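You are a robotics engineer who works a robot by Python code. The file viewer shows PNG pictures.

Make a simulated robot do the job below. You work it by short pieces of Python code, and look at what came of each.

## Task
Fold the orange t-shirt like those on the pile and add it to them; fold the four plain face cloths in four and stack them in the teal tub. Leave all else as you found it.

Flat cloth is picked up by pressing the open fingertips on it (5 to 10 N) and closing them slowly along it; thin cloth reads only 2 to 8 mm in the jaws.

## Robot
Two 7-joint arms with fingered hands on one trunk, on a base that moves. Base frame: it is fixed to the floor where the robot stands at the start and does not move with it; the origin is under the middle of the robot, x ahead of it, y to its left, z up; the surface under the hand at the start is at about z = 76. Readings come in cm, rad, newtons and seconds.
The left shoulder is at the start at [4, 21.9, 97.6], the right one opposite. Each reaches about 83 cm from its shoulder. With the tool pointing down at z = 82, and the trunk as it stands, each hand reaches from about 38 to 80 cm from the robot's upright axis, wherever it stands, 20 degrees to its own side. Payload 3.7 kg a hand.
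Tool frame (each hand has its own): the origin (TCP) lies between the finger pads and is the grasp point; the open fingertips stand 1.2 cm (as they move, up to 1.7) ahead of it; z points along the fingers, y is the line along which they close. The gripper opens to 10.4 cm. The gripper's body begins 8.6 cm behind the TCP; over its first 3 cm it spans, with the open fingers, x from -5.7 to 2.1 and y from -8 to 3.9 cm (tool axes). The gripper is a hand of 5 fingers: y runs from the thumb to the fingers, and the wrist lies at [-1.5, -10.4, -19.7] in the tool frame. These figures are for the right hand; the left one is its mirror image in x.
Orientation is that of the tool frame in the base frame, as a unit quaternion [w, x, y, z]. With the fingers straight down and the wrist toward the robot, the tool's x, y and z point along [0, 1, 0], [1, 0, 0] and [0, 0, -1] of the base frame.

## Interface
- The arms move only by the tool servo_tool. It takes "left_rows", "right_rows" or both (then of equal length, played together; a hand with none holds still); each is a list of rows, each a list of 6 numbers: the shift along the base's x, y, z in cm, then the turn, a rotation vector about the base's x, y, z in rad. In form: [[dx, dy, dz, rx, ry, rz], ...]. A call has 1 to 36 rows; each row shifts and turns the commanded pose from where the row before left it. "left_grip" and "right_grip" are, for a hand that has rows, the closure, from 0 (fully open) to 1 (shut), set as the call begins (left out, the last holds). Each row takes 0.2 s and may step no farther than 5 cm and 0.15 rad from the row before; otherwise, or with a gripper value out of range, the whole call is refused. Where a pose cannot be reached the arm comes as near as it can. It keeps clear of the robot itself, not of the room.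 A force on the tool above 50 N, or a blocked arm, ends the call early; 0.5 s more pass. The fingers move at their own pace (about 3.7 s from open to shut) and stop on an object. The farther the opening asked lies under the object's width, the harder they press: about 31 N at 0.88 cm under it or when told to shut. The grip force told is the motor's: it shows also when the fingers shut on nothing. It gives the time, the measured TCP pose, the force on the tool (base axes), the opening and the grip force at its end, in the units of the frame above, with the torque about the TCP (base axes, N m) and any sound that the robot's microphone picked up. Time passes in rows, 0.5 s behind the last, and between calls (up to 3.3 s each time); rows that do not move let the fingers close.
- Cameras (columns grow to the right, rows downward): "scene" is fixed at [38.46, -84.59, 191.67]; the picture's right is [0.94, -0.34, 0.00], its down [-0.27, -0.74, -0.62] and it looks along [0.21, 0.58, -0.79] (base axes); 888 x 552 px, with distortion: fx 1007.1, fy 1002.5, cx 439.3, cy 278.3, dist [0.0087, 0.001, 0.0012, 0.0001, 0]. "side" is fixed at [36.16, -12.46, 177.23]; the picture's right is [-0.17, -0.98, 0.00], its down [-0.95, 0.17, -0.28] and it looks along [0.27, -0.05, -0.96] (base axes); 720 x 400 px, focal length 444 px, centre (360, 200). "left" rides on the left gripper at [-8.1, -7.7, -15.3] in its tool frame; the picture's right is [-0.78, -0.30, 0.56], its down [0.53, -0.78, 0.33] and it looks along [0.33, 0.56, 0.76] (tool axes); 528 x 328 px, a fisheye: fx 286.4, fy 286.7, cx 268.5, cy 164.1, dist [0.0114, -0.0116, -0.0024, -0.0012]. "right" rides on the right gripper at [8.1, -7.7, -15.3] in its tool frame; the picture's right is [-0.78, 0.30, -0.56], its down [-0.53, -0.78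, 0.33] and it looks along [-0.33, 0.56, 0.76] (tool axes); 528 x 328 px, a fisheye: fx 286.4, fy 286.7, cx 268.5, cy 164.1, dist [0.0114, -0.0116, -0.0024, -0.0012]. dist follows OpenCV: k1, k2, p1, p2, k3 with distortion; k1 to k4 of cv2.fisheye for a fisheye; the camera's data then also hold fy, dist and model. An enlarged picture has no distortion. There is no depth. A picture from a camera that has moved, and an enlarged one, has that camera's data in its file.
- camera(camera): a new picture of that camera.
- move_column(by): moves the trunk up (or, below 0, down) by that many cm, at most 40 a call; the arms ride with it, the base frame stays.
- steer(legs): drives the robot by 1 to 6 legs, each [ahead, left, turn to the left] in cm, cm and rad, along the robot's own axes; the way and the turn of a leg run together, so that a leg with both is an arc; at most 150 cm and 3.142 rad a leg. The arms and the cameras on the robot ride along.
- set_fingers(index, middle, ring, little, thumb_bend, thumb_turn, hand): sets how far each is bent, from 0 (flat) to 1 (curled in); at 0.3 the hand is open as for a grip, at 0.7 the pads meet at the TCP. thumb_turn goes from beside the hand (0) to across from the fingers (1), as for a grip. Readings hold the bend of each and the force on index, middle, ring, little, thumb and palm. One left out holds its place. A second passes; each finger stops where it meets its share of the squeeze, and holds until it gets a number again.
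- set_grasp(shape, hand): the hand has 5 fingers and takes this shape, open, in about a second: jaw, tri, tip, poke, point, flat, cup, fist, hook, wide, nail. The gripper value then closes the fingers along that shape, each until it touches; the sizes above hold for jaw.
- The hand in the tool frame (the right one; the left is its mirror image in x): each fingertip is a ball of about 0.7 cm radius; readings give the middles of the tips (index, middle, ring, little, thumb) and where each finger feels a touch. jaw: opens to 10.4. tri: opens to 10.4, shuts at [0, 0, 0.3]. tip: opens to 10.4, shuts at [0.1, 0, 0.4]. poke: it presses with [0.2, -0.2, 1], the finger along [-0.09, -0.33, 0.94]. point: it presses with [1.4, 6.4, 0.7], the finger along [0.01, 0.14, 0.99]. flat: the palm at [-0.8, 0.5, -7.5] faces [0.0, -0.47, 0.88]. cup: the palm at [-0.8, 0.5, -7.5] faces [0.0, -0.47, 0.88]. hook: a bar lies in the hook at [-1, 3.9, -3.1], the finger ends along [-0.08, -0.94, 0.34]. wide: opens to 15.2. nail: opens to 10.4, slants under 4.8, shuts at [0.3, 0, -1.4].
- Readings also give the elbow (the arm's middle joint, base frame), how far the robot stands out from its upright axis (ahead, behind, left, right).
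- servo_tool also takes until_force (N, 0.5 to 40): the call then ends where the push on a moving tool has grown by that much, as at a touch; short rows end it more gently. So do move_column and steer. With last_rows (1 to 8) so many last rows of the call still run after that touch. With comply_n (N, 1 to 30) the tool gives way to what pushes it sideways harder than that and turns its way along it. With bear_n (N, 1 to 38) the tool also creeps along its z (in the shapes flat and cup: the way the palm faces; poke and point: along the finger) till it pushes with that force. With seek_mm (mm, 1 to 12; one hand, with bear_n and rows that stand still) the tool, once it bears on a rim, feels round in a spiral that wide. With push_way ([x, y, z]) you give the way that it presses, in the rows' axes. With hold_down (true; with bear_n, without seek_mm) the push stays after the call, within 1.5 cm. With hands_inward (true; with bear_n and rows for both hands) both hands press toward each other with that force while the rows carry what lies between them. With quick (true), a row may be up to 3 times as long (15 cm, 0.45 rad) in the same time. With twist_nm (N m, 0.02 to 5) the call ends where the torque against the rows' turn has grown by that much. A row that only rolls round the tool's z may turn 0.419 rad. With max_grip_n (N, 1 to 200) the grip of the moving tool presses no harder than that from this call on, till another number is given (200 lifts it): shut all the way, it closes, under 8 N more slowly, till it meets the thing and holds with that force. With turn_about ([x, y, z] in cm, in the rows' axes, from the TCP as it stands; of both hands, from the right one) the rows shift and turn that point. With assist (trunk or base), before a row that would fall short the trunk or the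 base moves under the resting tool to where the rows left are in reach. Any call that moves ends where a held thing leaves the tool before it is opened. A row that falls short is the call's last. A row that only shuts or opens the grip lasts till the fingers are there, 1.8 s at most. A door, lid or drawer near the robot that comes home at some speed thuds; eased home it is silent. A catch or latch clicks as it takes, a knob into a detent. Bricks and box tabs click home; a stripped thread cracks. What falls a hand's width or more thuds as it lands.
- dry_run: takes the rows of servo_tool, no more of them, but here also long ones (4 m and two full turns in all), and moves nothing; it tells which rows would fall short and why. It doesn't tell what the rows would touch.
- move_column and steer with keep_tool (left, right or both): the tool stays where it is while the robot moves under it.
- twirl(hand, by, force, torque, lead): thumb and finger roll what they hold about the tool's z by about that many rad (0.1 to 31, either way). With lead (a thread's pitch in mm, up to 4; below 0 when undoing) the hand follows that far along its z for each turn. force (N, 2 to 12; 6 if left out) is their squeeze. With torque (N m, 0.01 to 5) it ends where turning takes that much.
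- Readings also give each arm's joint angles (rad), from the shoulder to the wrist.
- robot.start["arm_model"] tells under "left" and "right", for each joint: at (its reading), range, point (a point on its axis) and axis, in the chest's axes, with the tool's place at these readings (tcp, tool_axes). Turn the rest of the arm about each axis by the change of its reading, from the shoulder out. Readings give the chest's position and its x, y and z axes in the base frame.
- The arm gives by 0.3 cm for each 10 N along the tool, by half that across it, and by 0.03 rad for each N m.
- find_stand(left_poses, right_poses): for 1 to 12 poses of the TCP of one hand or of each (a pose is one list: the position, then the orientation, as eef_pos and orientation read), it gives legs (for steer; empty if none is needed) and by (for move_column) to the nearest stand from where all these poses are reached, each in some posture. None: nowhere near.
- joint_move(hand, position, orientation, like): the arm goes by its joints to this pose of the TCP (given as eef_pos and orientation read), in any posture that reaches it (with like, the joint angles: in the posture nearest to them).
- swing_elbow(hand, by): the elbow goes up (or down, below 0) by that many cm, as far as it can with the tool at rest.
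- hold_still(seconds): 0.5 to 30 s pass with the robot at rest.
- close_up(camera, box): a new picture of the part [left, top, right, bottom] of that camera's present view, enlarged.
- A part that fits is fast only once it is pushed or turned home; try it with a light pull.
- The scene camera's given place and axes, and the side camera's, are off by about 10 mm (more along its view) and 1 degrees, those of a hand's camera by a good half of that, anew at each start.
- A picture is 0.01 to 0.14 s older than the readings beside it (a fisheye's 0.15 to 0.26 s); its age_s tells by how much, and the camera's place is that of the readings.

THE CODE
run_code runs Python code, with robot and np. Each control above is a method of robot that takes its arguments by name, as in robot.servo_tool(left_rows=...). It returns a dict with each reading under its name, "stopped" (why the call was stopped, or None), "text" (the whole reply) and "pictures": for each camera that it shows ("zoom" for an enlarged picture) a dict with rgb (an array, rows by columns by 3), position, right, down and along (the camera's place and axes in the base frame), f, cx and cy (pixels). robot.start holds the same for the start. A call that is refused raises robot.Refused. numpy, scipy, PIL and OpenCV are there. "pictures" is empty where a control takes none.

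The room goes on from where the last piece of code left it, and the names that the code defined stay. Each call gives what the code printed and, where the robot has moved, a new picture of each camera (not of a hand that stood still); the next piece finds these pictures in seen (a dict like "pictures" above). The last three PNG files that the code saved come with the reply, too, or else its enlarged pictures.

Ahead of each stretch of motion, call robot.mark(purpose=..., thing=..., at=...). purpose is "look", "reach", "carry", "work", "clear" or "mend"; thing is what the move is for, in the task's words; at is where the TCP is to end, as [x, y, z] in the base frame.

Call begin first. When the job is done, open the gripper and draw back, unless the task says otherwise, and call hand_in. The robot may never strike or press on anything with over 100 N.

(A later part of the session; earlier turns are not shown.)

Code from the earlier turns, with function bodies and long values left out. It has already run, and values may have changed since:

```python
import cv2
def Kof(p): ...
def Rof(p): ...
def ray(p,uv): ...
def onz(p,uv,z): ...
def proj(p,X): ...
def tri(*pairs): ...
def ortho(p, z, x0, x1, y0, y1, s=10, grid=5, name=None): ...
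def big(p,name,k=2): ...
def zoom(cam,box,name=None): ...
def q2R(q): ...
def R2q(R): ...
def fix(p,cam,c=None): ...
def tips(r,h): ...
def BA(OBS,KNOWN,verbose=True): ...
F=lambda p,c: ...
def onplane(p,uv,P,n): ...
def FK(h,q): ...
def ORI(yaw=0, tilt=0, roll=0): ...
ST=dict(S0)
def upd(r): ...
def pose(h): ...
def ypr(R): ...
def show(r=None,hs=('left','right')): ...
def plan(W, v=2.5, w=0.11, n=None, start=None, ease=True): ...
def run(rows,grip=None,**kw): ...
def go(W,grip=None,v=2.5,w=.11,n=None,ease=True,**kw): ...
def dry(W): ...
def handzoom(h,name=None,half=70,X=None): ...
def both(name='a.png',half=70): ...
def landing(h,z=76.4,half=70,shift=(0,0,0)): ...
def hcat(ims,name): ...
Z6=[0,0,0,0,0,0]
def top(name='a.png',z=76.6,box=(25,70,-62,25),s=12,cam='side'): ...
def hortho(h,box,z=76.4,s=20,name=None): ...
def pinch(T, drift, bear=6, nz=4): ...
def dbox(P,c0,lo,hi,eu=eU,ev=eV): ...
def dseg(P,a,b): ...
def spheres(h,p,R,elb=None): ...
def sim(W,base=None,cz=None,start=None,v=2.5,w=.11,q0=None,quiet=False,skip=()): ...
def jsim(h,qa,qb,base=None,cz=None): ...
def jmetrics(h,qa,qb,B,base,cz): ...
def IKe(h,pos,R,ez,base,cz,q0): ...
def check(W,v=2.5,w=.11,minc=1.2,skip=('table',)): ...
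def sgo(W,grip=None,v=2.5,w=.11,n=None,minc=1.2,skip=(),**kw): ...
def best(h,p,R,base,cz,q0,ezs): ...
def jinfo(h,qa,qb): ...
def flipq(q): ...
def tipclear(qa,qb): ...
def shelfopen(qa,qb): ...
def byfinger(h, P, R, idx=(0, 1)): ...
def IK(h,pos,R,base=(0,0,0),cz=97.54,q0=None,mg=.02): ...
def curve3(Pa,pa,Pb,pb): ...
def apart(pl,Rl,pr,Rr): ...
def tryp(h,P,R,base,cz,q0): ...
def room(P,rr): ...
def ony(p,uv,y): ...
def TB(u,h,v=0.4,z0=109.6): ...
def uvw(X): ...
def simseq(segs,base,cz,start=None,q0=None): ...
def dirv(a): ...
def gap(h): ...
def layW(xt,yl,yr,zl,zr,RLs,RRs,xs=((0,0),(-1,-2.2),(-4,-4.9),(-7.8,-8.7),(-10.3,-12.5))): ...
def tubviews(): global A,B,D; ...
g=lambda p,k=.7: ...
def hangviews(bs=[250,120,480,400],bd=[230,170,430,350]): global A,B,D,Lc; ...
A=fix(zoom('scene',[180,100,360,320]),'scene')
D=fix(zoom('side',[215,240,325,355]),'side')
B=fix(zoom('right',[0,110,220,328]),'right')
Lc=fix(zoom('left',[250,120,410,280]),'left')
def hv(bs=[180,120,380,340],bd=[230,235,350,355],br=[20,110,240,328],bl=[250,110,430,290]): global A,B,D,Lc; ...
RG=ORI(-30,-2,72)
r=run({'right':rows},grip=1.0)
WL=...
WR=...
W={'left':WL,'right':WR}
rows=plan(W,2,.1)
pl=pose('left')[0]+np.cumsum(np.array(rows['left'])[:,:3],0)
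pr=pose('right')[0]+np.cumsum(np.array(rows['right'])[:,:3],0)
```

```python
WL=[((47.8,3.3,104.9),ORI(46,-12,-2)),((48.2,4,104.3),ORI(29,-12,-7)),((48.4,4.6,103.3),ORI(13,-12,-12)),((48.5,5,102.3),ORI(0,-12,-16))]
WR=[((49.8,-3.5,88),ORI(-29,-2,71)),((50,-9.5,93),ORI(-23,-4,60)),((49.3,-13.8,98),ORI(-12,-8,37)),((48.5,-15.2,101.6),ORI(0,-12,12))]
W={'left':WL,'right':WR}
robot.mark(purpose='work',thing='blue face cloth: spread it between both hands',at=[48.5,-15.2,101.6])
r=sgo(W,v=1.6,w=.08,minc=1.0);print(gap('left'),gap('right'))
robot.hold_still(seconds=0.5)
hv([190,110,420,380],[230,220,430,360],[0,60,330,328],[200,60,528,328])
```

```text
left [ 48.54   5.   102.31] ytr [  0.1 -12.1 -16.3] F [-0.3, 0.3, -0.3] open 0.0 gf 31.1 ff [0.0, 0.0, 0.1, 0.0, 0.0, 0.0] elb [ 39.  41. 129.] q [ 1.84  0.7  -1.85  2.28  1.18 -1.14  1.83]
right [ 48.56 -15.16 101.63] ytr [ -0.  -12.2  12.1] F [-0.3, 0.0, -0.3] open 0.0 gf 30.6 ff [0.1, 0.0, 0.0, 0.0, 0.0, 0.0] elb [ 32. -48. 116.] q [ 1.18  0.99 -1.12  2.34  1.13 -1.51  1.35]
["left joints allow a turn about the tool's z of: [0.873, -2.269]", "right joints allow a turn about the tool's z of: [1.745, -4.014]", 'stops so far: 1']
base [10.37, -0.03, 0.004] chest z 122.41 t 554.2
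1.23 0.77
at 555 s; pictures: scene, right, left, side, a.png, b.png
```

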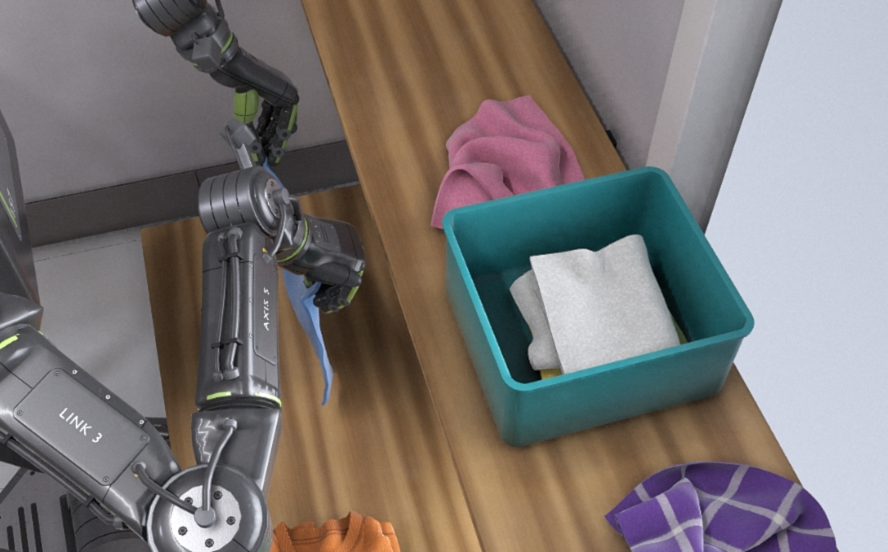

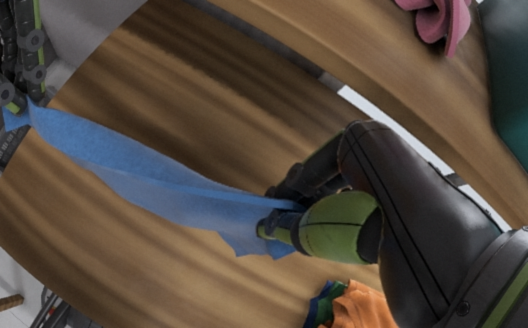

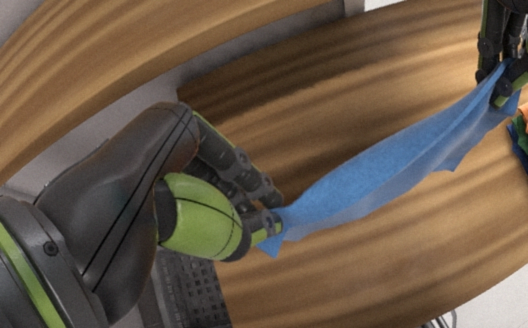

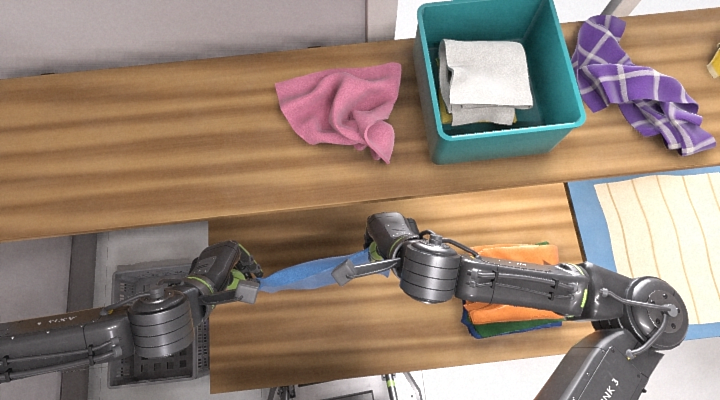

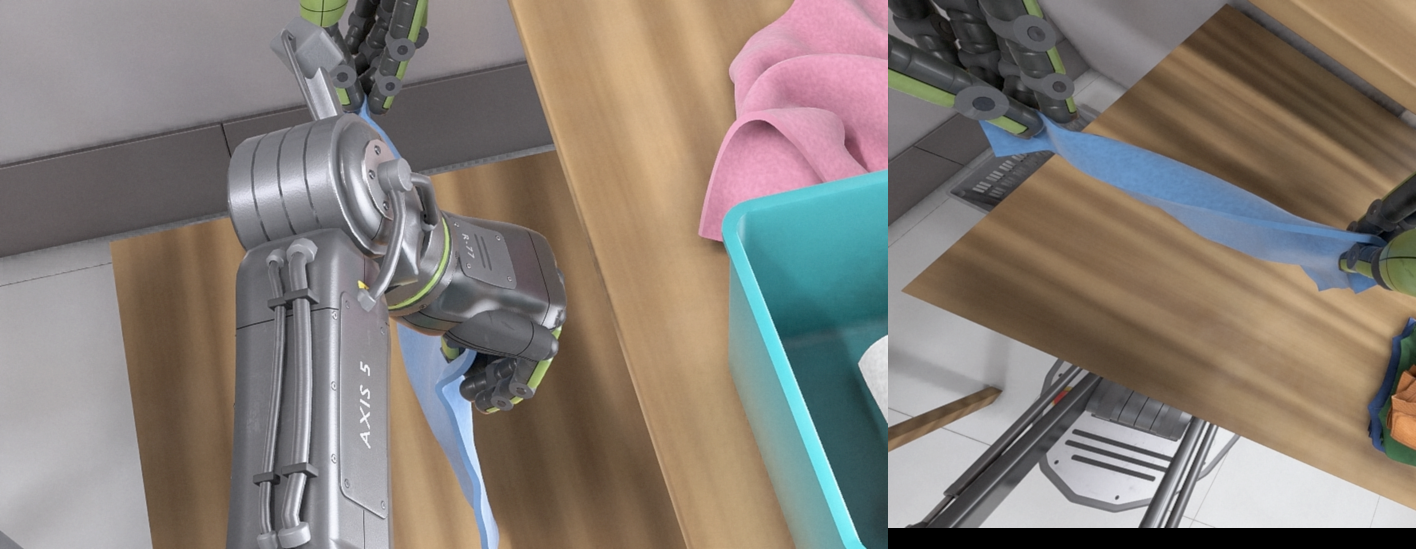

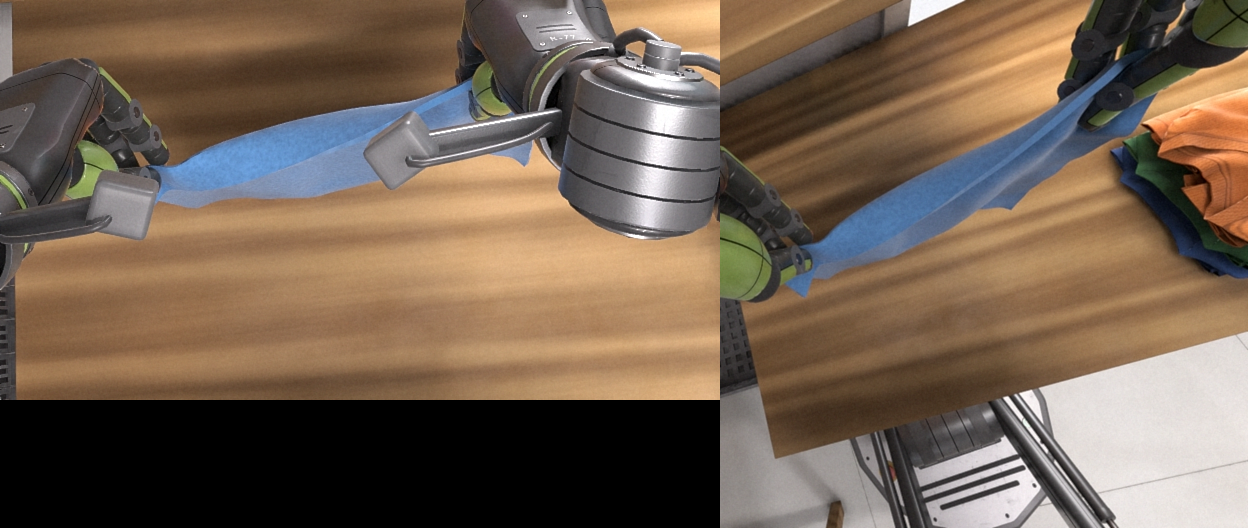

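```python
A2=fix(zoom('scene',[270,290,380,420]),'scene');D2=fix(zoom('side',[250,240,410,305]),'side');B2=fix(zoom('right',[40,90,310,290]),'right');L2=fix(zoom('left',[250,50,528,270]),'left')
hcat([g(A2,.9),g(B2,.8)],'a.png');hcat([g(D2,1.1),g(L2,1)],'b.png')
print(tri((D,(528,166)),(Lc,(292,209)),(B,(432,291))))
```

```text
(array([ 46.73, -18.48,  80.96]), [0.17, 0.17, 0.18])
at 555 s; pictures: a.png, b.png
```

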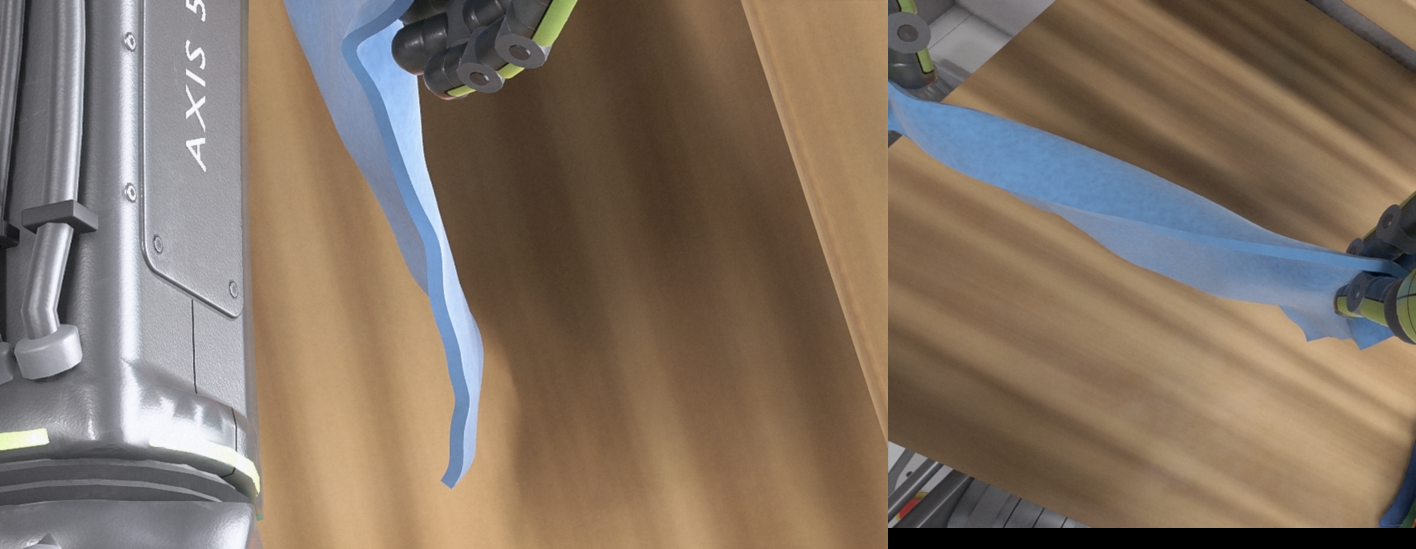

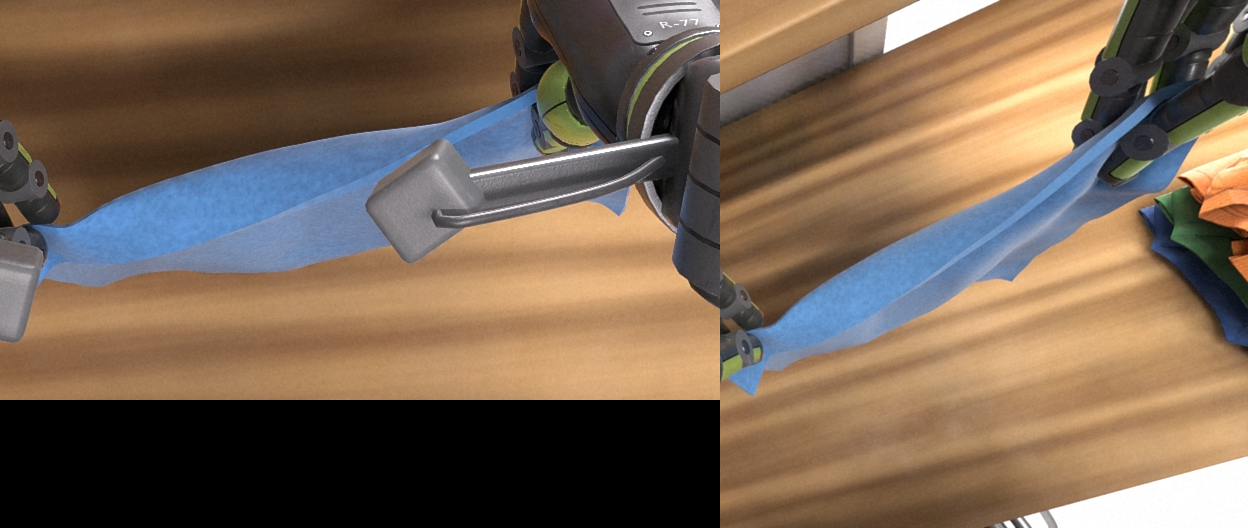

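```python
sD=[(50,275),(100,287),(135,278),(170,272),(225,272),(280,271),(330,258),(385,247)]
sL=[(45,368),(65,370),(110,348),(160,327),(210,305),(250,285),(290,279)]
for X,e in curve3(D2,sD,L2,sL): print(X,e)
ims=[]
for P in (D2,L2,B2):
    im=g(P,.9).copy()
    for y in (8,3,-2,-7,-12,-18):
        u,v=proj(P,(48,y,80))[0];cv2.circle(im,(int(u),int(v)),4,(255,0,0),-1)
    ims.append(im)
hcat(ims,'a.png')
```

```text
[ 45.13   2.11 112.25] [0.0, 0.0]
[47.33  5.04 87.9 ] [0.02, 0.02]
[47.4   3.46 88.09] [0.0, 0.0]
[47.77  2.4  84.86] [0.0, 0.0]
[50.16  2.99 59.75] [0.0, 0.0]
[53.92  3.59 20.38] [0.0, 0.0]
[53.57 -0.76 26.17] [0.01, 0.01]
[52.63 -5.31 35.41] [0.0, 0.0]
at 555 s; pictures: a.png
```

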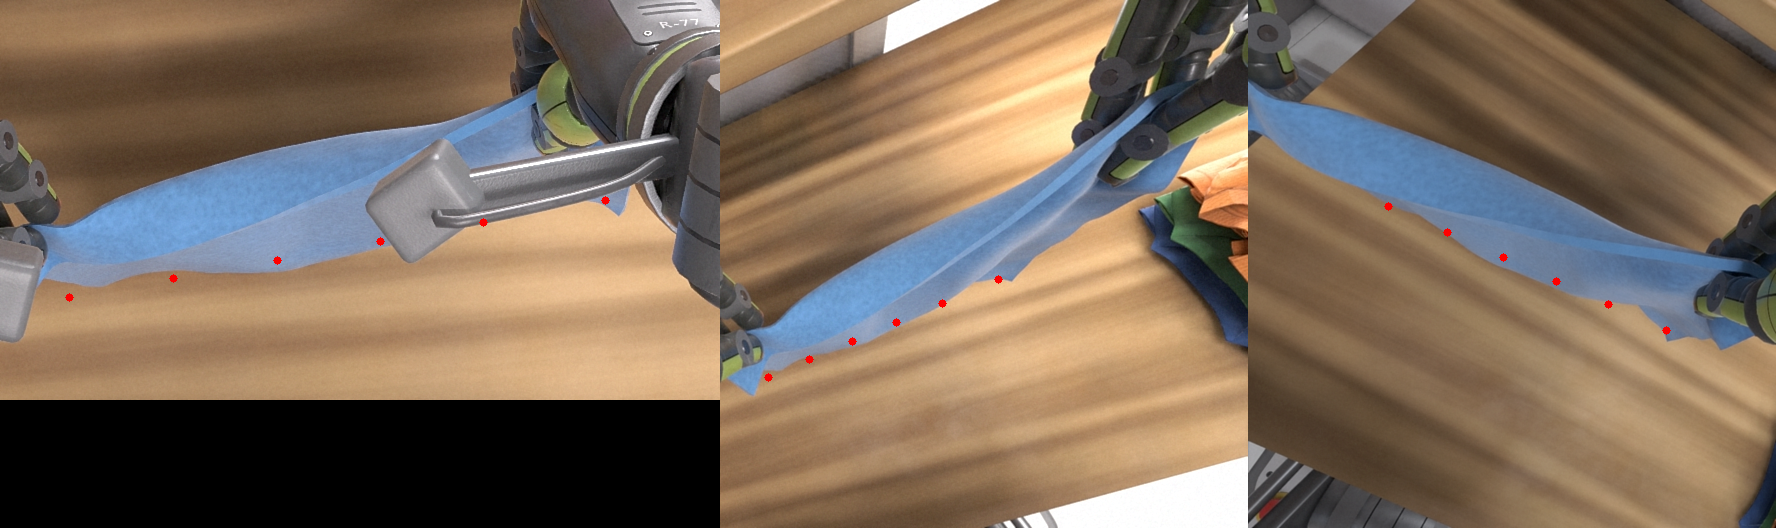

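```python
yl,yr=5,-15.3
P=[(44.5,102.0,-18),(43.8,100.2,-20),(45.8,98.4,-16),(48.8,96.8,-9),(51.3,94.3,-3)]
W={'left':[((x,yl,z),ORI(0,t,-16)) for x,z,t in P],'right':[((x,yr,z-1.5),ORI(0,t,12)) for x,z,t in P]}
simseq([('lay',W)],ST['robot x, y, heading'],ST['chest position'][2]);print(check(W,1.3,.08,1.0,()))
robot.mark(purpose='work',thing='blue face cloth: lay its lower half on the table',at=[54.5,-15.3,86.3])
r=sgo(W,v=1.2,w=.08,minc=1.0);print(gap('left'),gap('right'))
hv([190,180,420,430],[240,230,420,340],[0,60,330,328],[200,60,528,328])
```

```text
lay: l e0.0 j2 0.64 j4 2.22..2.33 j6 -1.16..-1.11 {} | r e0.0 j2 1.01 j4 2.28..2.40 j6 -1.52..-1.24 {} |  apart 6.9
[]
left [51.23  5.05 94.25] ytr [ -0.4  -2.6 -16. ] F [-0.3, 0.6, 0.2] open 0.0 gf 31.1 ff [0.1, 0.1, 0.0, 0.0, 0.0, 0.0] elb [ 41.  40. 123.] q [ 1.63  0.66 -1.99  2.25  0.66 -1.12  1.99]
right [ 51.29 -15.37  92.79] ytr [ 0.2 -2.7 11.7] F [0.3, -0.2, -0.2] open 0.0 gf 31.0 ff [0.0, 0.0, 0.1, 0.1, 0.0, 0.1] elb [ 30. -48. 112.] q [ 0.94  1.   -1.26  2.3   0.65 -1.26  1.38]
["left joints allow a turn about the tool's z of: [6.283, -1.571]", "right joints allow a turn about the tool's z of: [1.745, -4.014]", 'stops so far: 1']
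base [10.37, -0.03, 0.004] chest z 122.36 t 558.6
1.31 0.79
at 559 s; pictures: scene, right, left, side, a.png, b.png
```

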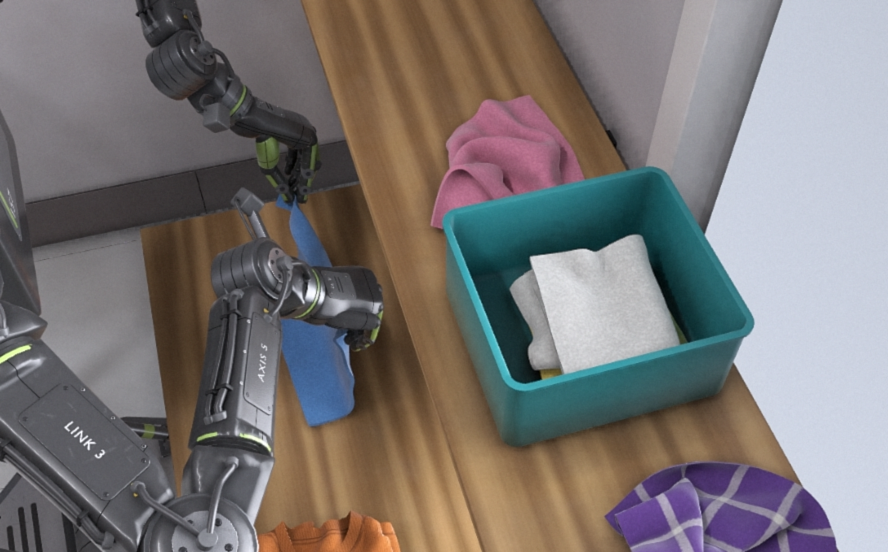

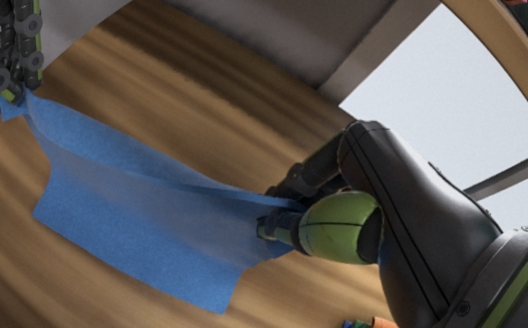

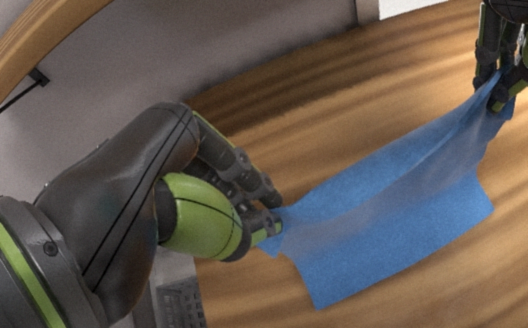

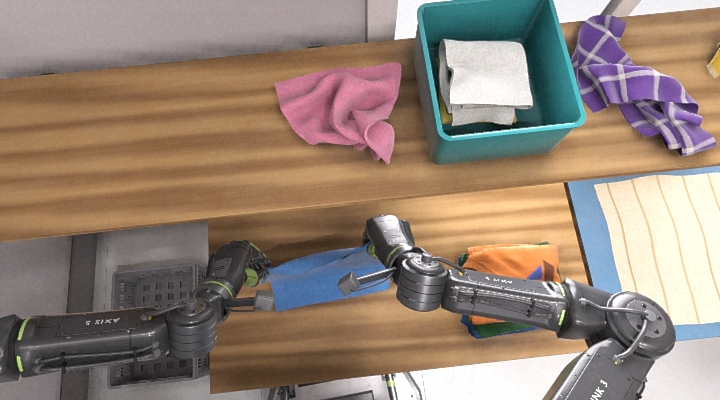

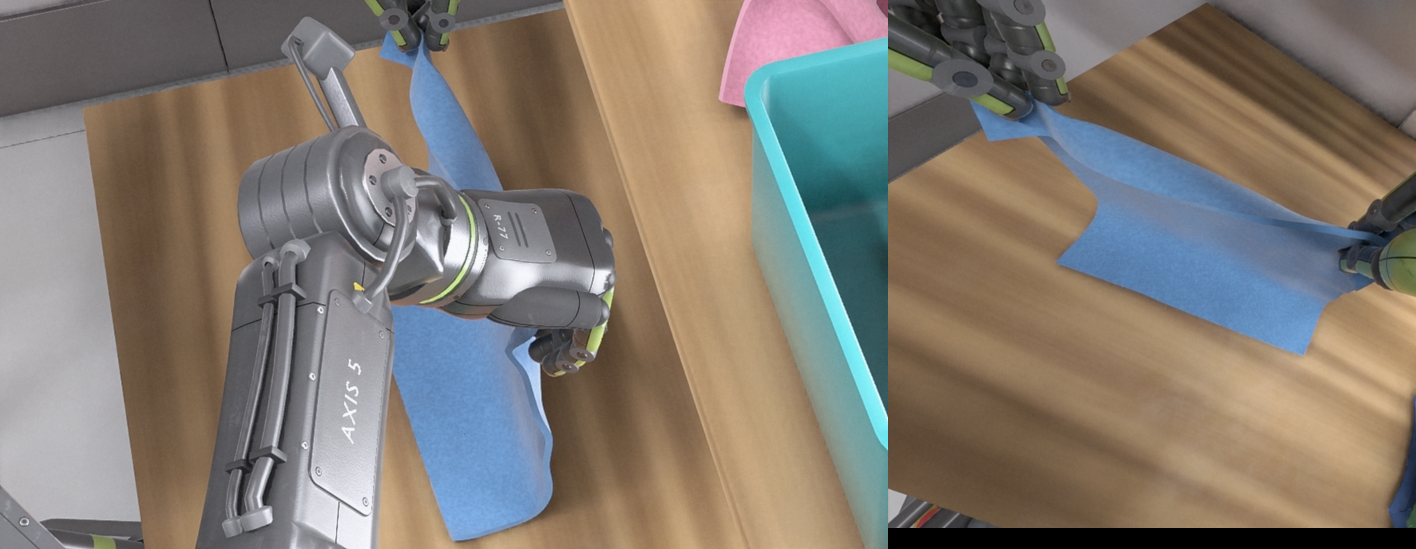

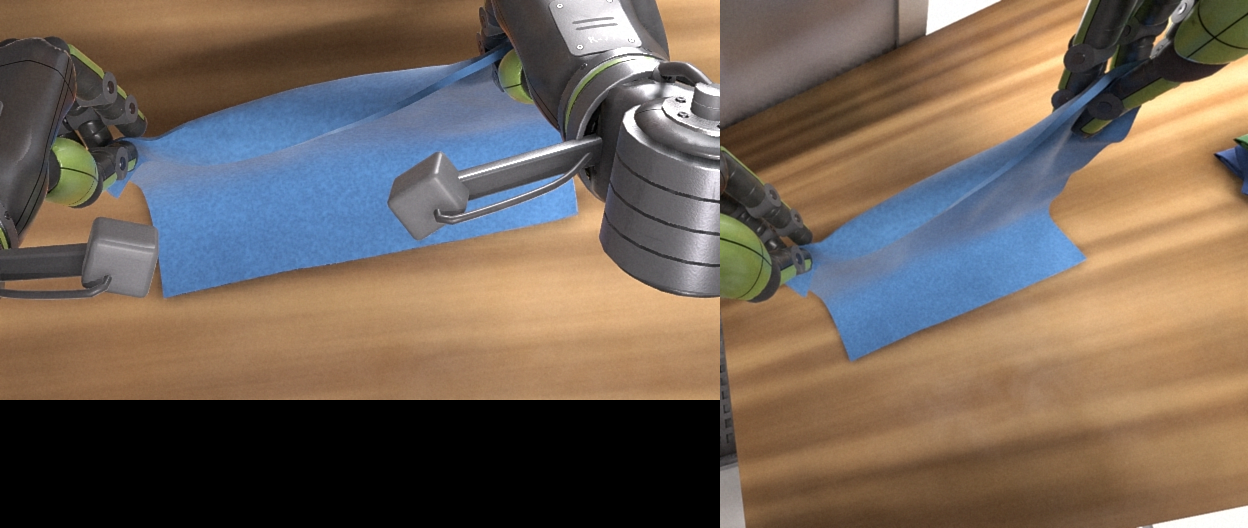

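```python
print('D',tri((D,(166,297)),(Lc,(132,360)),(B,(170,262))),'C',tri((D,(577,213)),(Lc,(366,258)),(B,(417,354)),(A,(455,540))))
print(onz(D,[(166,297),(577,213)],76.4))
XA,e=tri((D,(117,197)),(Lc,(86,295)),(B,(101,141)),(A,(380,57)));print('A',XA,e,(XA-pose('left')[0])@pose('left')[1])
A2=fix(zoom('scene',[300,290,400,370]),'scene');L2=fix(zoom('left',[440,40,528,150]),'left');D2=fix(zoom('side',[340,220,400,270]),'side')
hcat([g(A2,.8),g(L2,.8)],'a.png');hcat([g(D2,1)],'b.png')
```

```text
D (array([44.37,  6.67, 76.82]), [0.18, 0.13, 0.31]) C (array([ 44.93, -18.75,  76.37]), [0.18, 0.15, 0.28, 0.1])
[[ 44.2163597    6.71375276  76.4       ]
 [ 44.75013609 -18.6798793   76.4       ]]
A [48.68  5.77 91.91] [0.14, 0.1, 0.17, 0.17] [ 1.35403941 -2.44379035  2.1658638 ]
at 560 s; pictures: a.png, b.png
```

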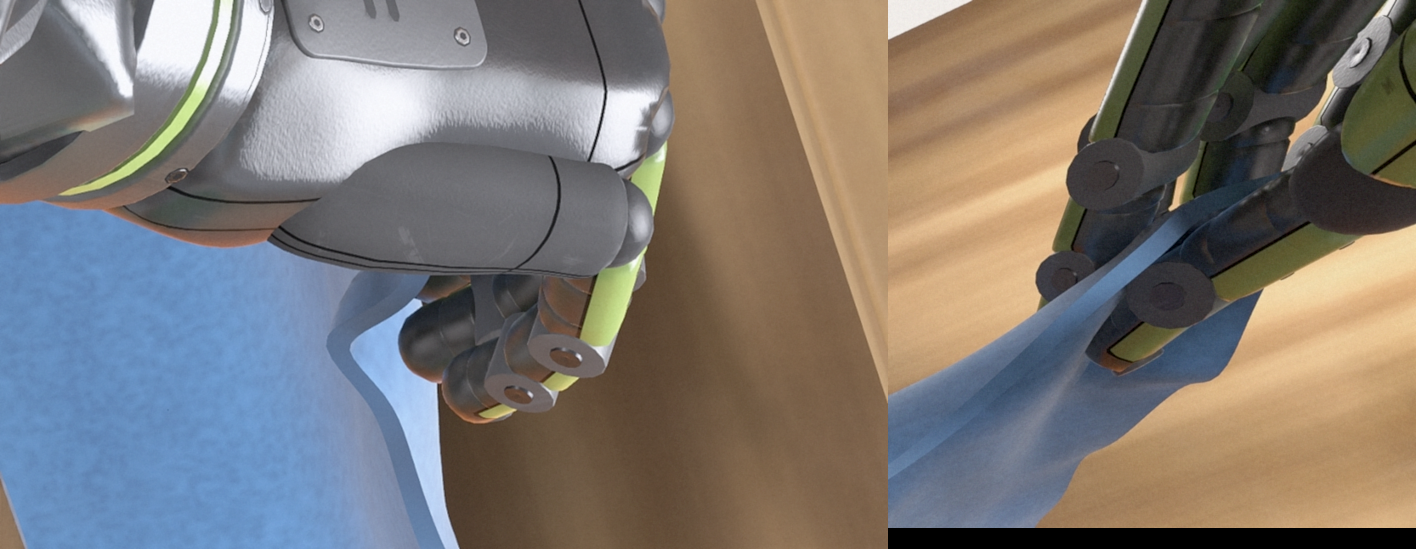

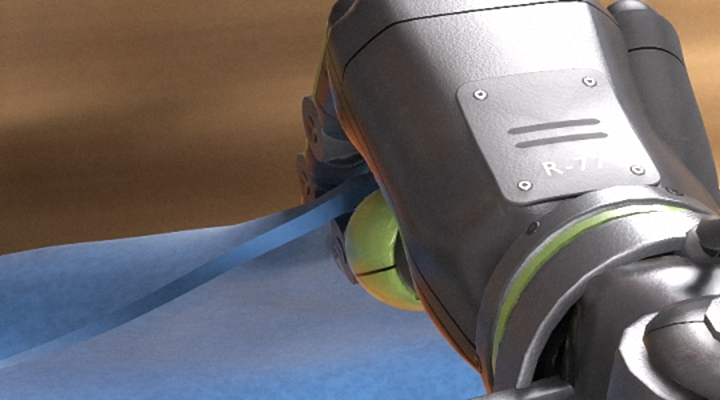

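```python
PL=[(53.8,91,2,-16),(55,87.5,5,-14),(54.2,84.2,4,-12),(51.4,81.6,0,-10),(48.6,80.2,-4,-8),(47.7,79.3,-6,-8)]
PR=[(54.0,89.5,5,12),(55.3,86.2,13,11),(54.8,83.2,22,10),(52.4,80.9,30,8),(50,79.7,35,6),(48.9,79.2,36,6)]
W={'left':[((x,5.2,z),ORI(0,t,ro)) for x,z,t,ro in PL],'right':[((x,-15.4,z),ORI(0,t,ro)) for x,z,t,ro in PR]}
W2={'left':[((47.2,5.2,81),ORI(0,-6,-8)),((45,8,88),ORI(0,-8,-4))],'right':[((45.5,-15.4,79.2),ORI(0,33,6)),((42,-15.6,81),ORI(0,25,6))]}
simseq([('fold',W),('retreat',W2)],ST['robot x, y, heading'],ST['chest position'][2]);print(check(W,1.3,.08,1.0,('table',)))
rows=plan(W,1.3,.08);print(robot.dry_run(left_rows=rows['left'],right_rows=rows['right'])['text'])
```

```text
fold: l e0.0 j2 0.47 j4 2.00..2.20 j6 -1.17..-1.08 {} | r e0.0 j2 0.85 j4 1.98..2.25 j6 -1.20..-0.99 {} |  apart 6.9
retreat: l e0.0 j2 0.48 j4 2.03..2.29 j6 -1.31..-1.17 {} | r e0.0 j2 0.87 j4 2.02..2.25 j6 -1.24..-1.16 {} |  apart 11.2
[]
every row is in reach
left fingertips at the last pose, as now bent (base frame): [[48.3, 4.5, 78.8], [47.9, 6.4, 78.8], [47.7, 7.9, 78.8], [48.0, 9.5, 79.9], [46.8, 5.1, 79.1]]
right fingertips at the last pose, as now bent (base frame): [[49.7, -14.7, 79.2], [49.6, -16.4, 78.9], [49.0, -18.2, 78.8], [48.6, -19.7, 79.8], [49.0, -15.3, 78.7]]
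at 560 s; pictures: scene, side
```

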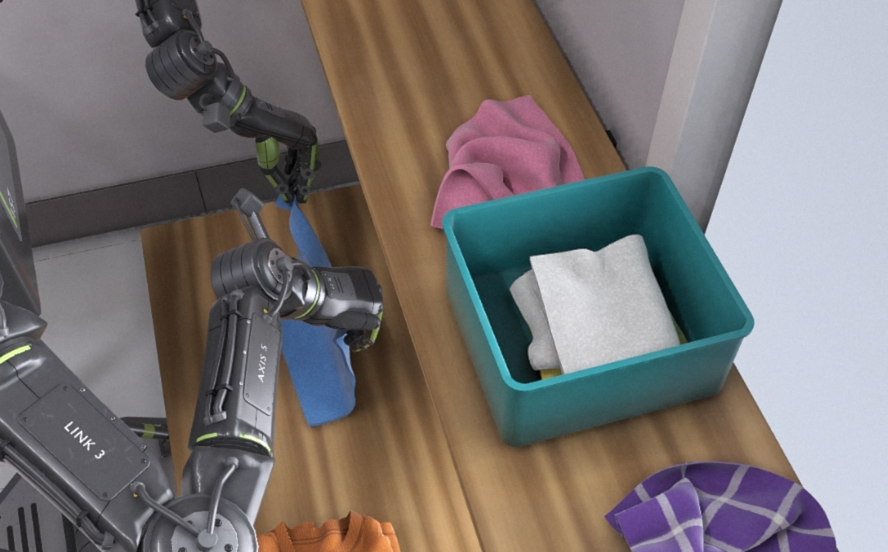

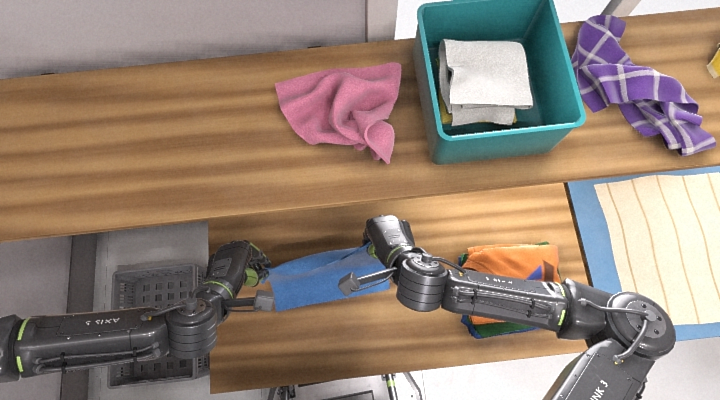

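```python
robot.mark(purpose='work',thing='blue face cloth: first fold',at=[48.9,-15.4,79.2])
r=sgo(W,v=1.3,w=.08,minc=1.0,skip=('table',));print(gap('left'),gap('right'))
hv([230,220,430,450],[250,220,420,330],[0,60,330,328],[200,60,528,328])
```

```text
left [47.7   5.17 79.28] ytr [ 0.3 -6.  -7.6] F [0.1, 0.0, 0.1] open 0.0 gf 30.7 ff [0.1, 0.0, 0.0, 0.0, 0.1, 0.0] elb [ 42.  35. 114.] q [ 1.3   0.48 -2.12  2.02  0.4  -1.17  2.06]
right [ 48.89 -15.36  79.15] ytr [-0.2 35.8  6.4] F [2.0, 1.0, -0.2] open 0.0 gf 31.3 ff [0.0, 0.0, 0.1, 0.1, 0.1, 0.1] elb [ 21. -44. 101.] q [ 0.26  0.85 -1.39  1.99 -0.98 -1.13  1.92]
["left joints allow a turn about the tool's z of: [6.283, -1.745]", "right joints allow a turn about the tool's z of: [2.967, -2.094]", 'stops so far: 1']
base [10.37, -0.03, 0.004] chest z 122.35 t 563.9
1.31 0.7
at 564 s; pictures: scene, right, left, side, a.png, b.png
```

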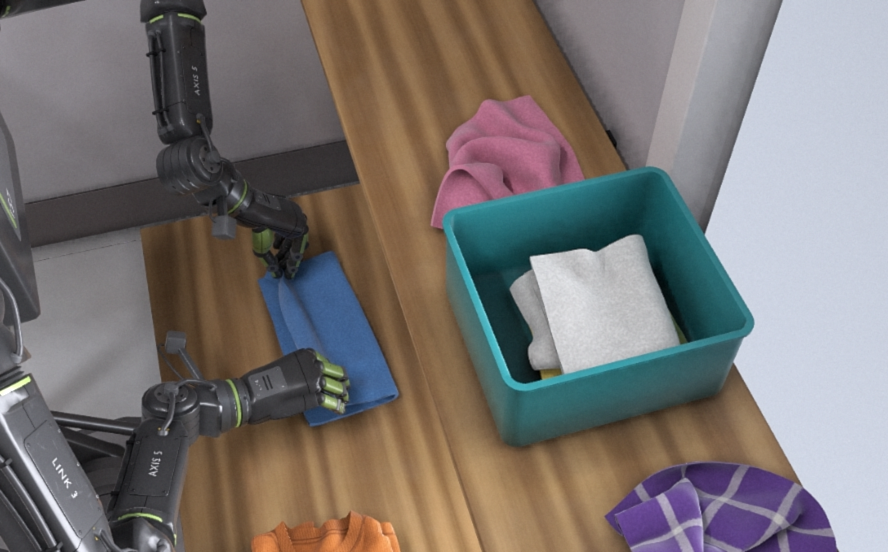

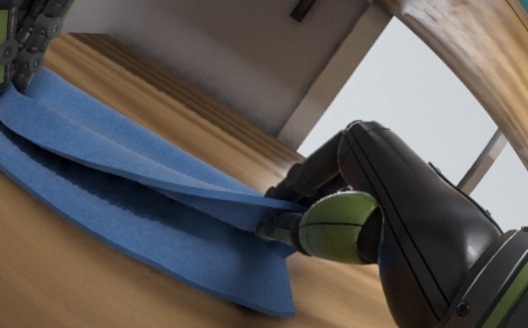

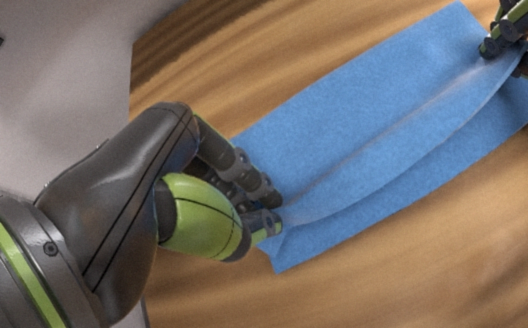

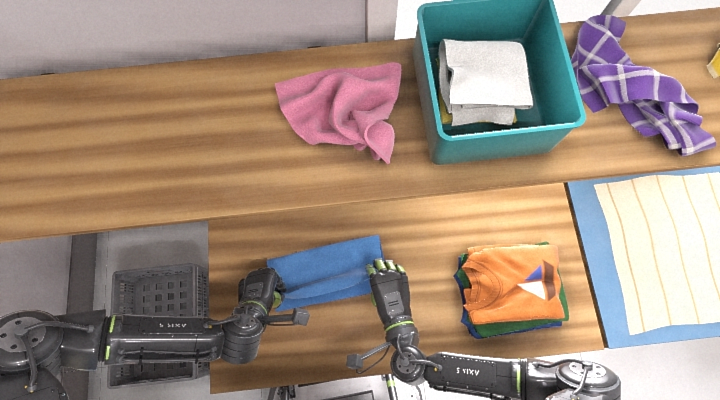

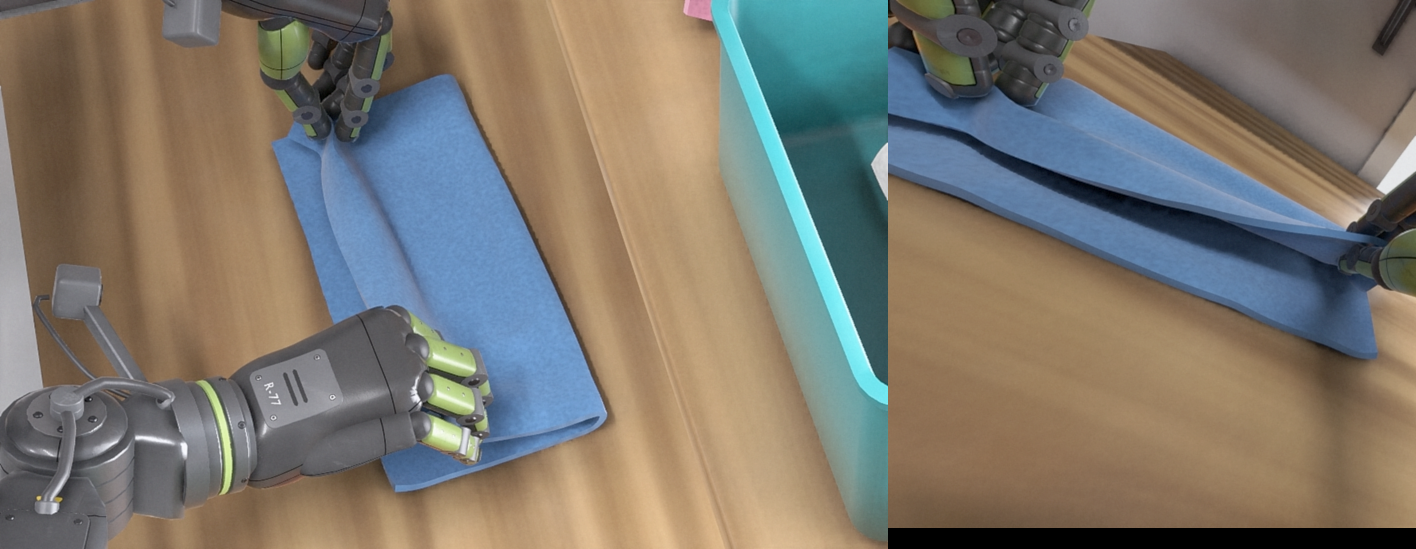

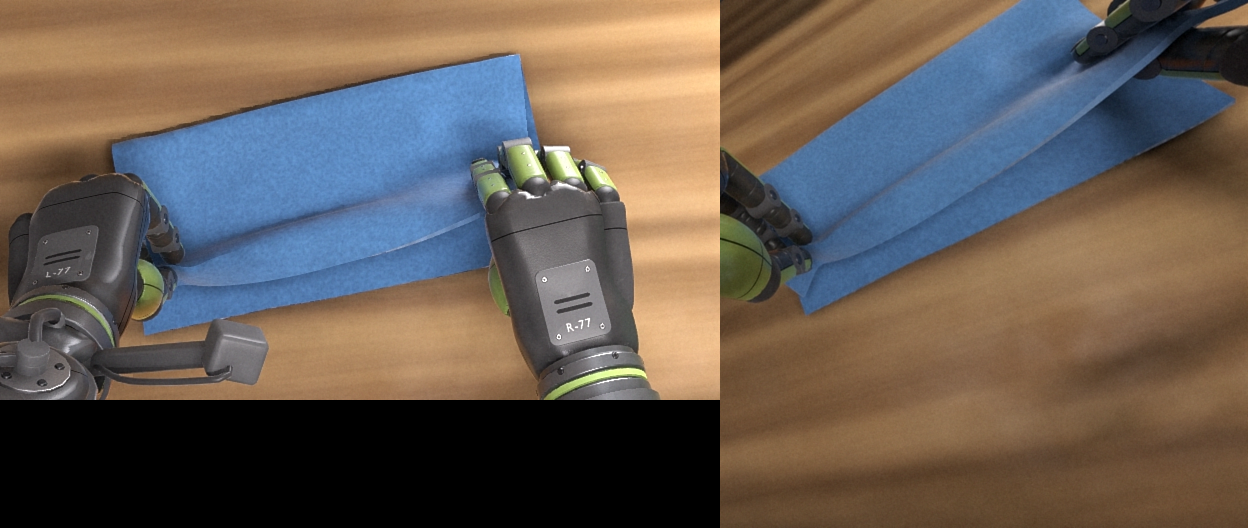

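```python
print(onz(D,[(113,143),(520,55)],77.0).round(1),onz(D,[(145,335)],76.5).round(1),onz(A,[(396,490),(273,146)],76.5).round(1))
print('A',tri((Lc,(68,284)),(A,(287,137))))
print('top edge',[x[0] for x in curve3(D,[(215,287),(300,277),(380,255),(440,232),(480,215)],A,[(322,160),(322,200),(335,245),(365,300)])][:3])
```

```text
[[ 55.9   7.3  77. ]
 [ 56.9 -18.6  77. ]] [[44.1  6.9 76.5]] [[ 44.8 -18.8  76.5]
 [ 44.2   6.4  76.5]]
A (array([45.75,  6.79, 77.18]), [0.71, 0.71])
top edge [array([46.2 ,  2.32, 76.56]), array([45.77, -2.97, 77.95]), array([45.82, -8.04, 82.02])]
at 564 s; pictures: none, as the robot has not moved
```

```python
robot.mark(purpose='clear',thing='blue face cloth',at=[43,-16,82])
W={'left':[((47.1,5.3,78.7),ORI(0,-6,-8))],'right':[((48.3,-15.5,79.1),ORI(0,36,6))]}
rows=plan(W,n=4);rows={h:rows[h]+[Z6]*2 for h in rows}
r=run(rows,grip={'left':.72,'right':.82});show(r)
W2={'left':[((46.3,5.4,80.3),ORI(0,-6,-8)),((45.3,7,85),ORI(2,-7,-6)),((45,11,92),ORI(5,-10,-3))],'right':[((45.5,-15.5,79.2),ORI(0,35,6)),((42.5,-15.6,80.3),ORI(2,30,6)),((41.5,-15.5,84.5),ORI(12,20,4))]}
r=sgo(W2,v=1.8,w=.1,minc=1.0,skip=('table',))
hv([230,220,430,450],[250,220,420,330],[0,60,330,328],[200,60,528,328])
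```

```text
left [47.14  5.34 78.74] ytr [ 0.3 -6.2 -8.1] F [-0.1, 0.3, -0.1] open 3.0 gf 0.1 ff [0.0, 0.0, 0.0, 0.0, 0.0, 0.0] elb [ 42.  35. 113.] q [ 1.28  0.49 -2.13  2.03  0.37 -1.17  2.08]
right [ 48.28 -15.51  79.15] ytr [ 0.1 36.2  6. ] F [2.2, 0.6, 0.1] open 1.79 gf 0.1 ff [0.0, 0.0, 0.0, 0.0, 0.0, 0.1] elb [ 20. -45. 101.] q [ 0.24  0.85 -1.4   2.   -1.01 -1.14  1.93]
["left joints allow a turn about the tool's z of: [6.283, -1.745]", "right joints allow a turn about the tool's z of: [2.967, -2.094]", 'stops so far: 1']
base [10.37, -0.03, 0.004] chest z 122.35 t 565.2
left [44.96 11.   92.03] ytr [ 4.7 -9.9 -3.3] F [-0.3, 0.6, -0.1] open 3.0 gf 0.0 ff [0.0, 0.0, 0.1, 0.1, 0.1, 0.1] elb [ 40.  41. 123.] q [ 1.62  0.7  -2.01  2.38  0.8  -1.36  1.95]
right [ 41.57 -15.55  84.41] ytr [11.9 20.2  3.9] F [1.3, 0.2, 0.1] open 1.76 gf 0.1 ff [0.0, 0.0, 0.0, 0.1, 0.0, 0.1] elb [ 20. -49. 107.] q [ 0.33  1.1  -1.43  2.41 -0.57 -1.08  1.59]
["left joints allow a turn about the tool's z of: [1.047, -1.222]", "right joints allow a turn about the tool's z of: [1.92, -1.396]", 'stops so far: 1']
base [10.37, -0.03, 0.004] chest z 122.26 t 568.5
at 569 s; pictures: scene, right, left, side, a.png, b.png
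```

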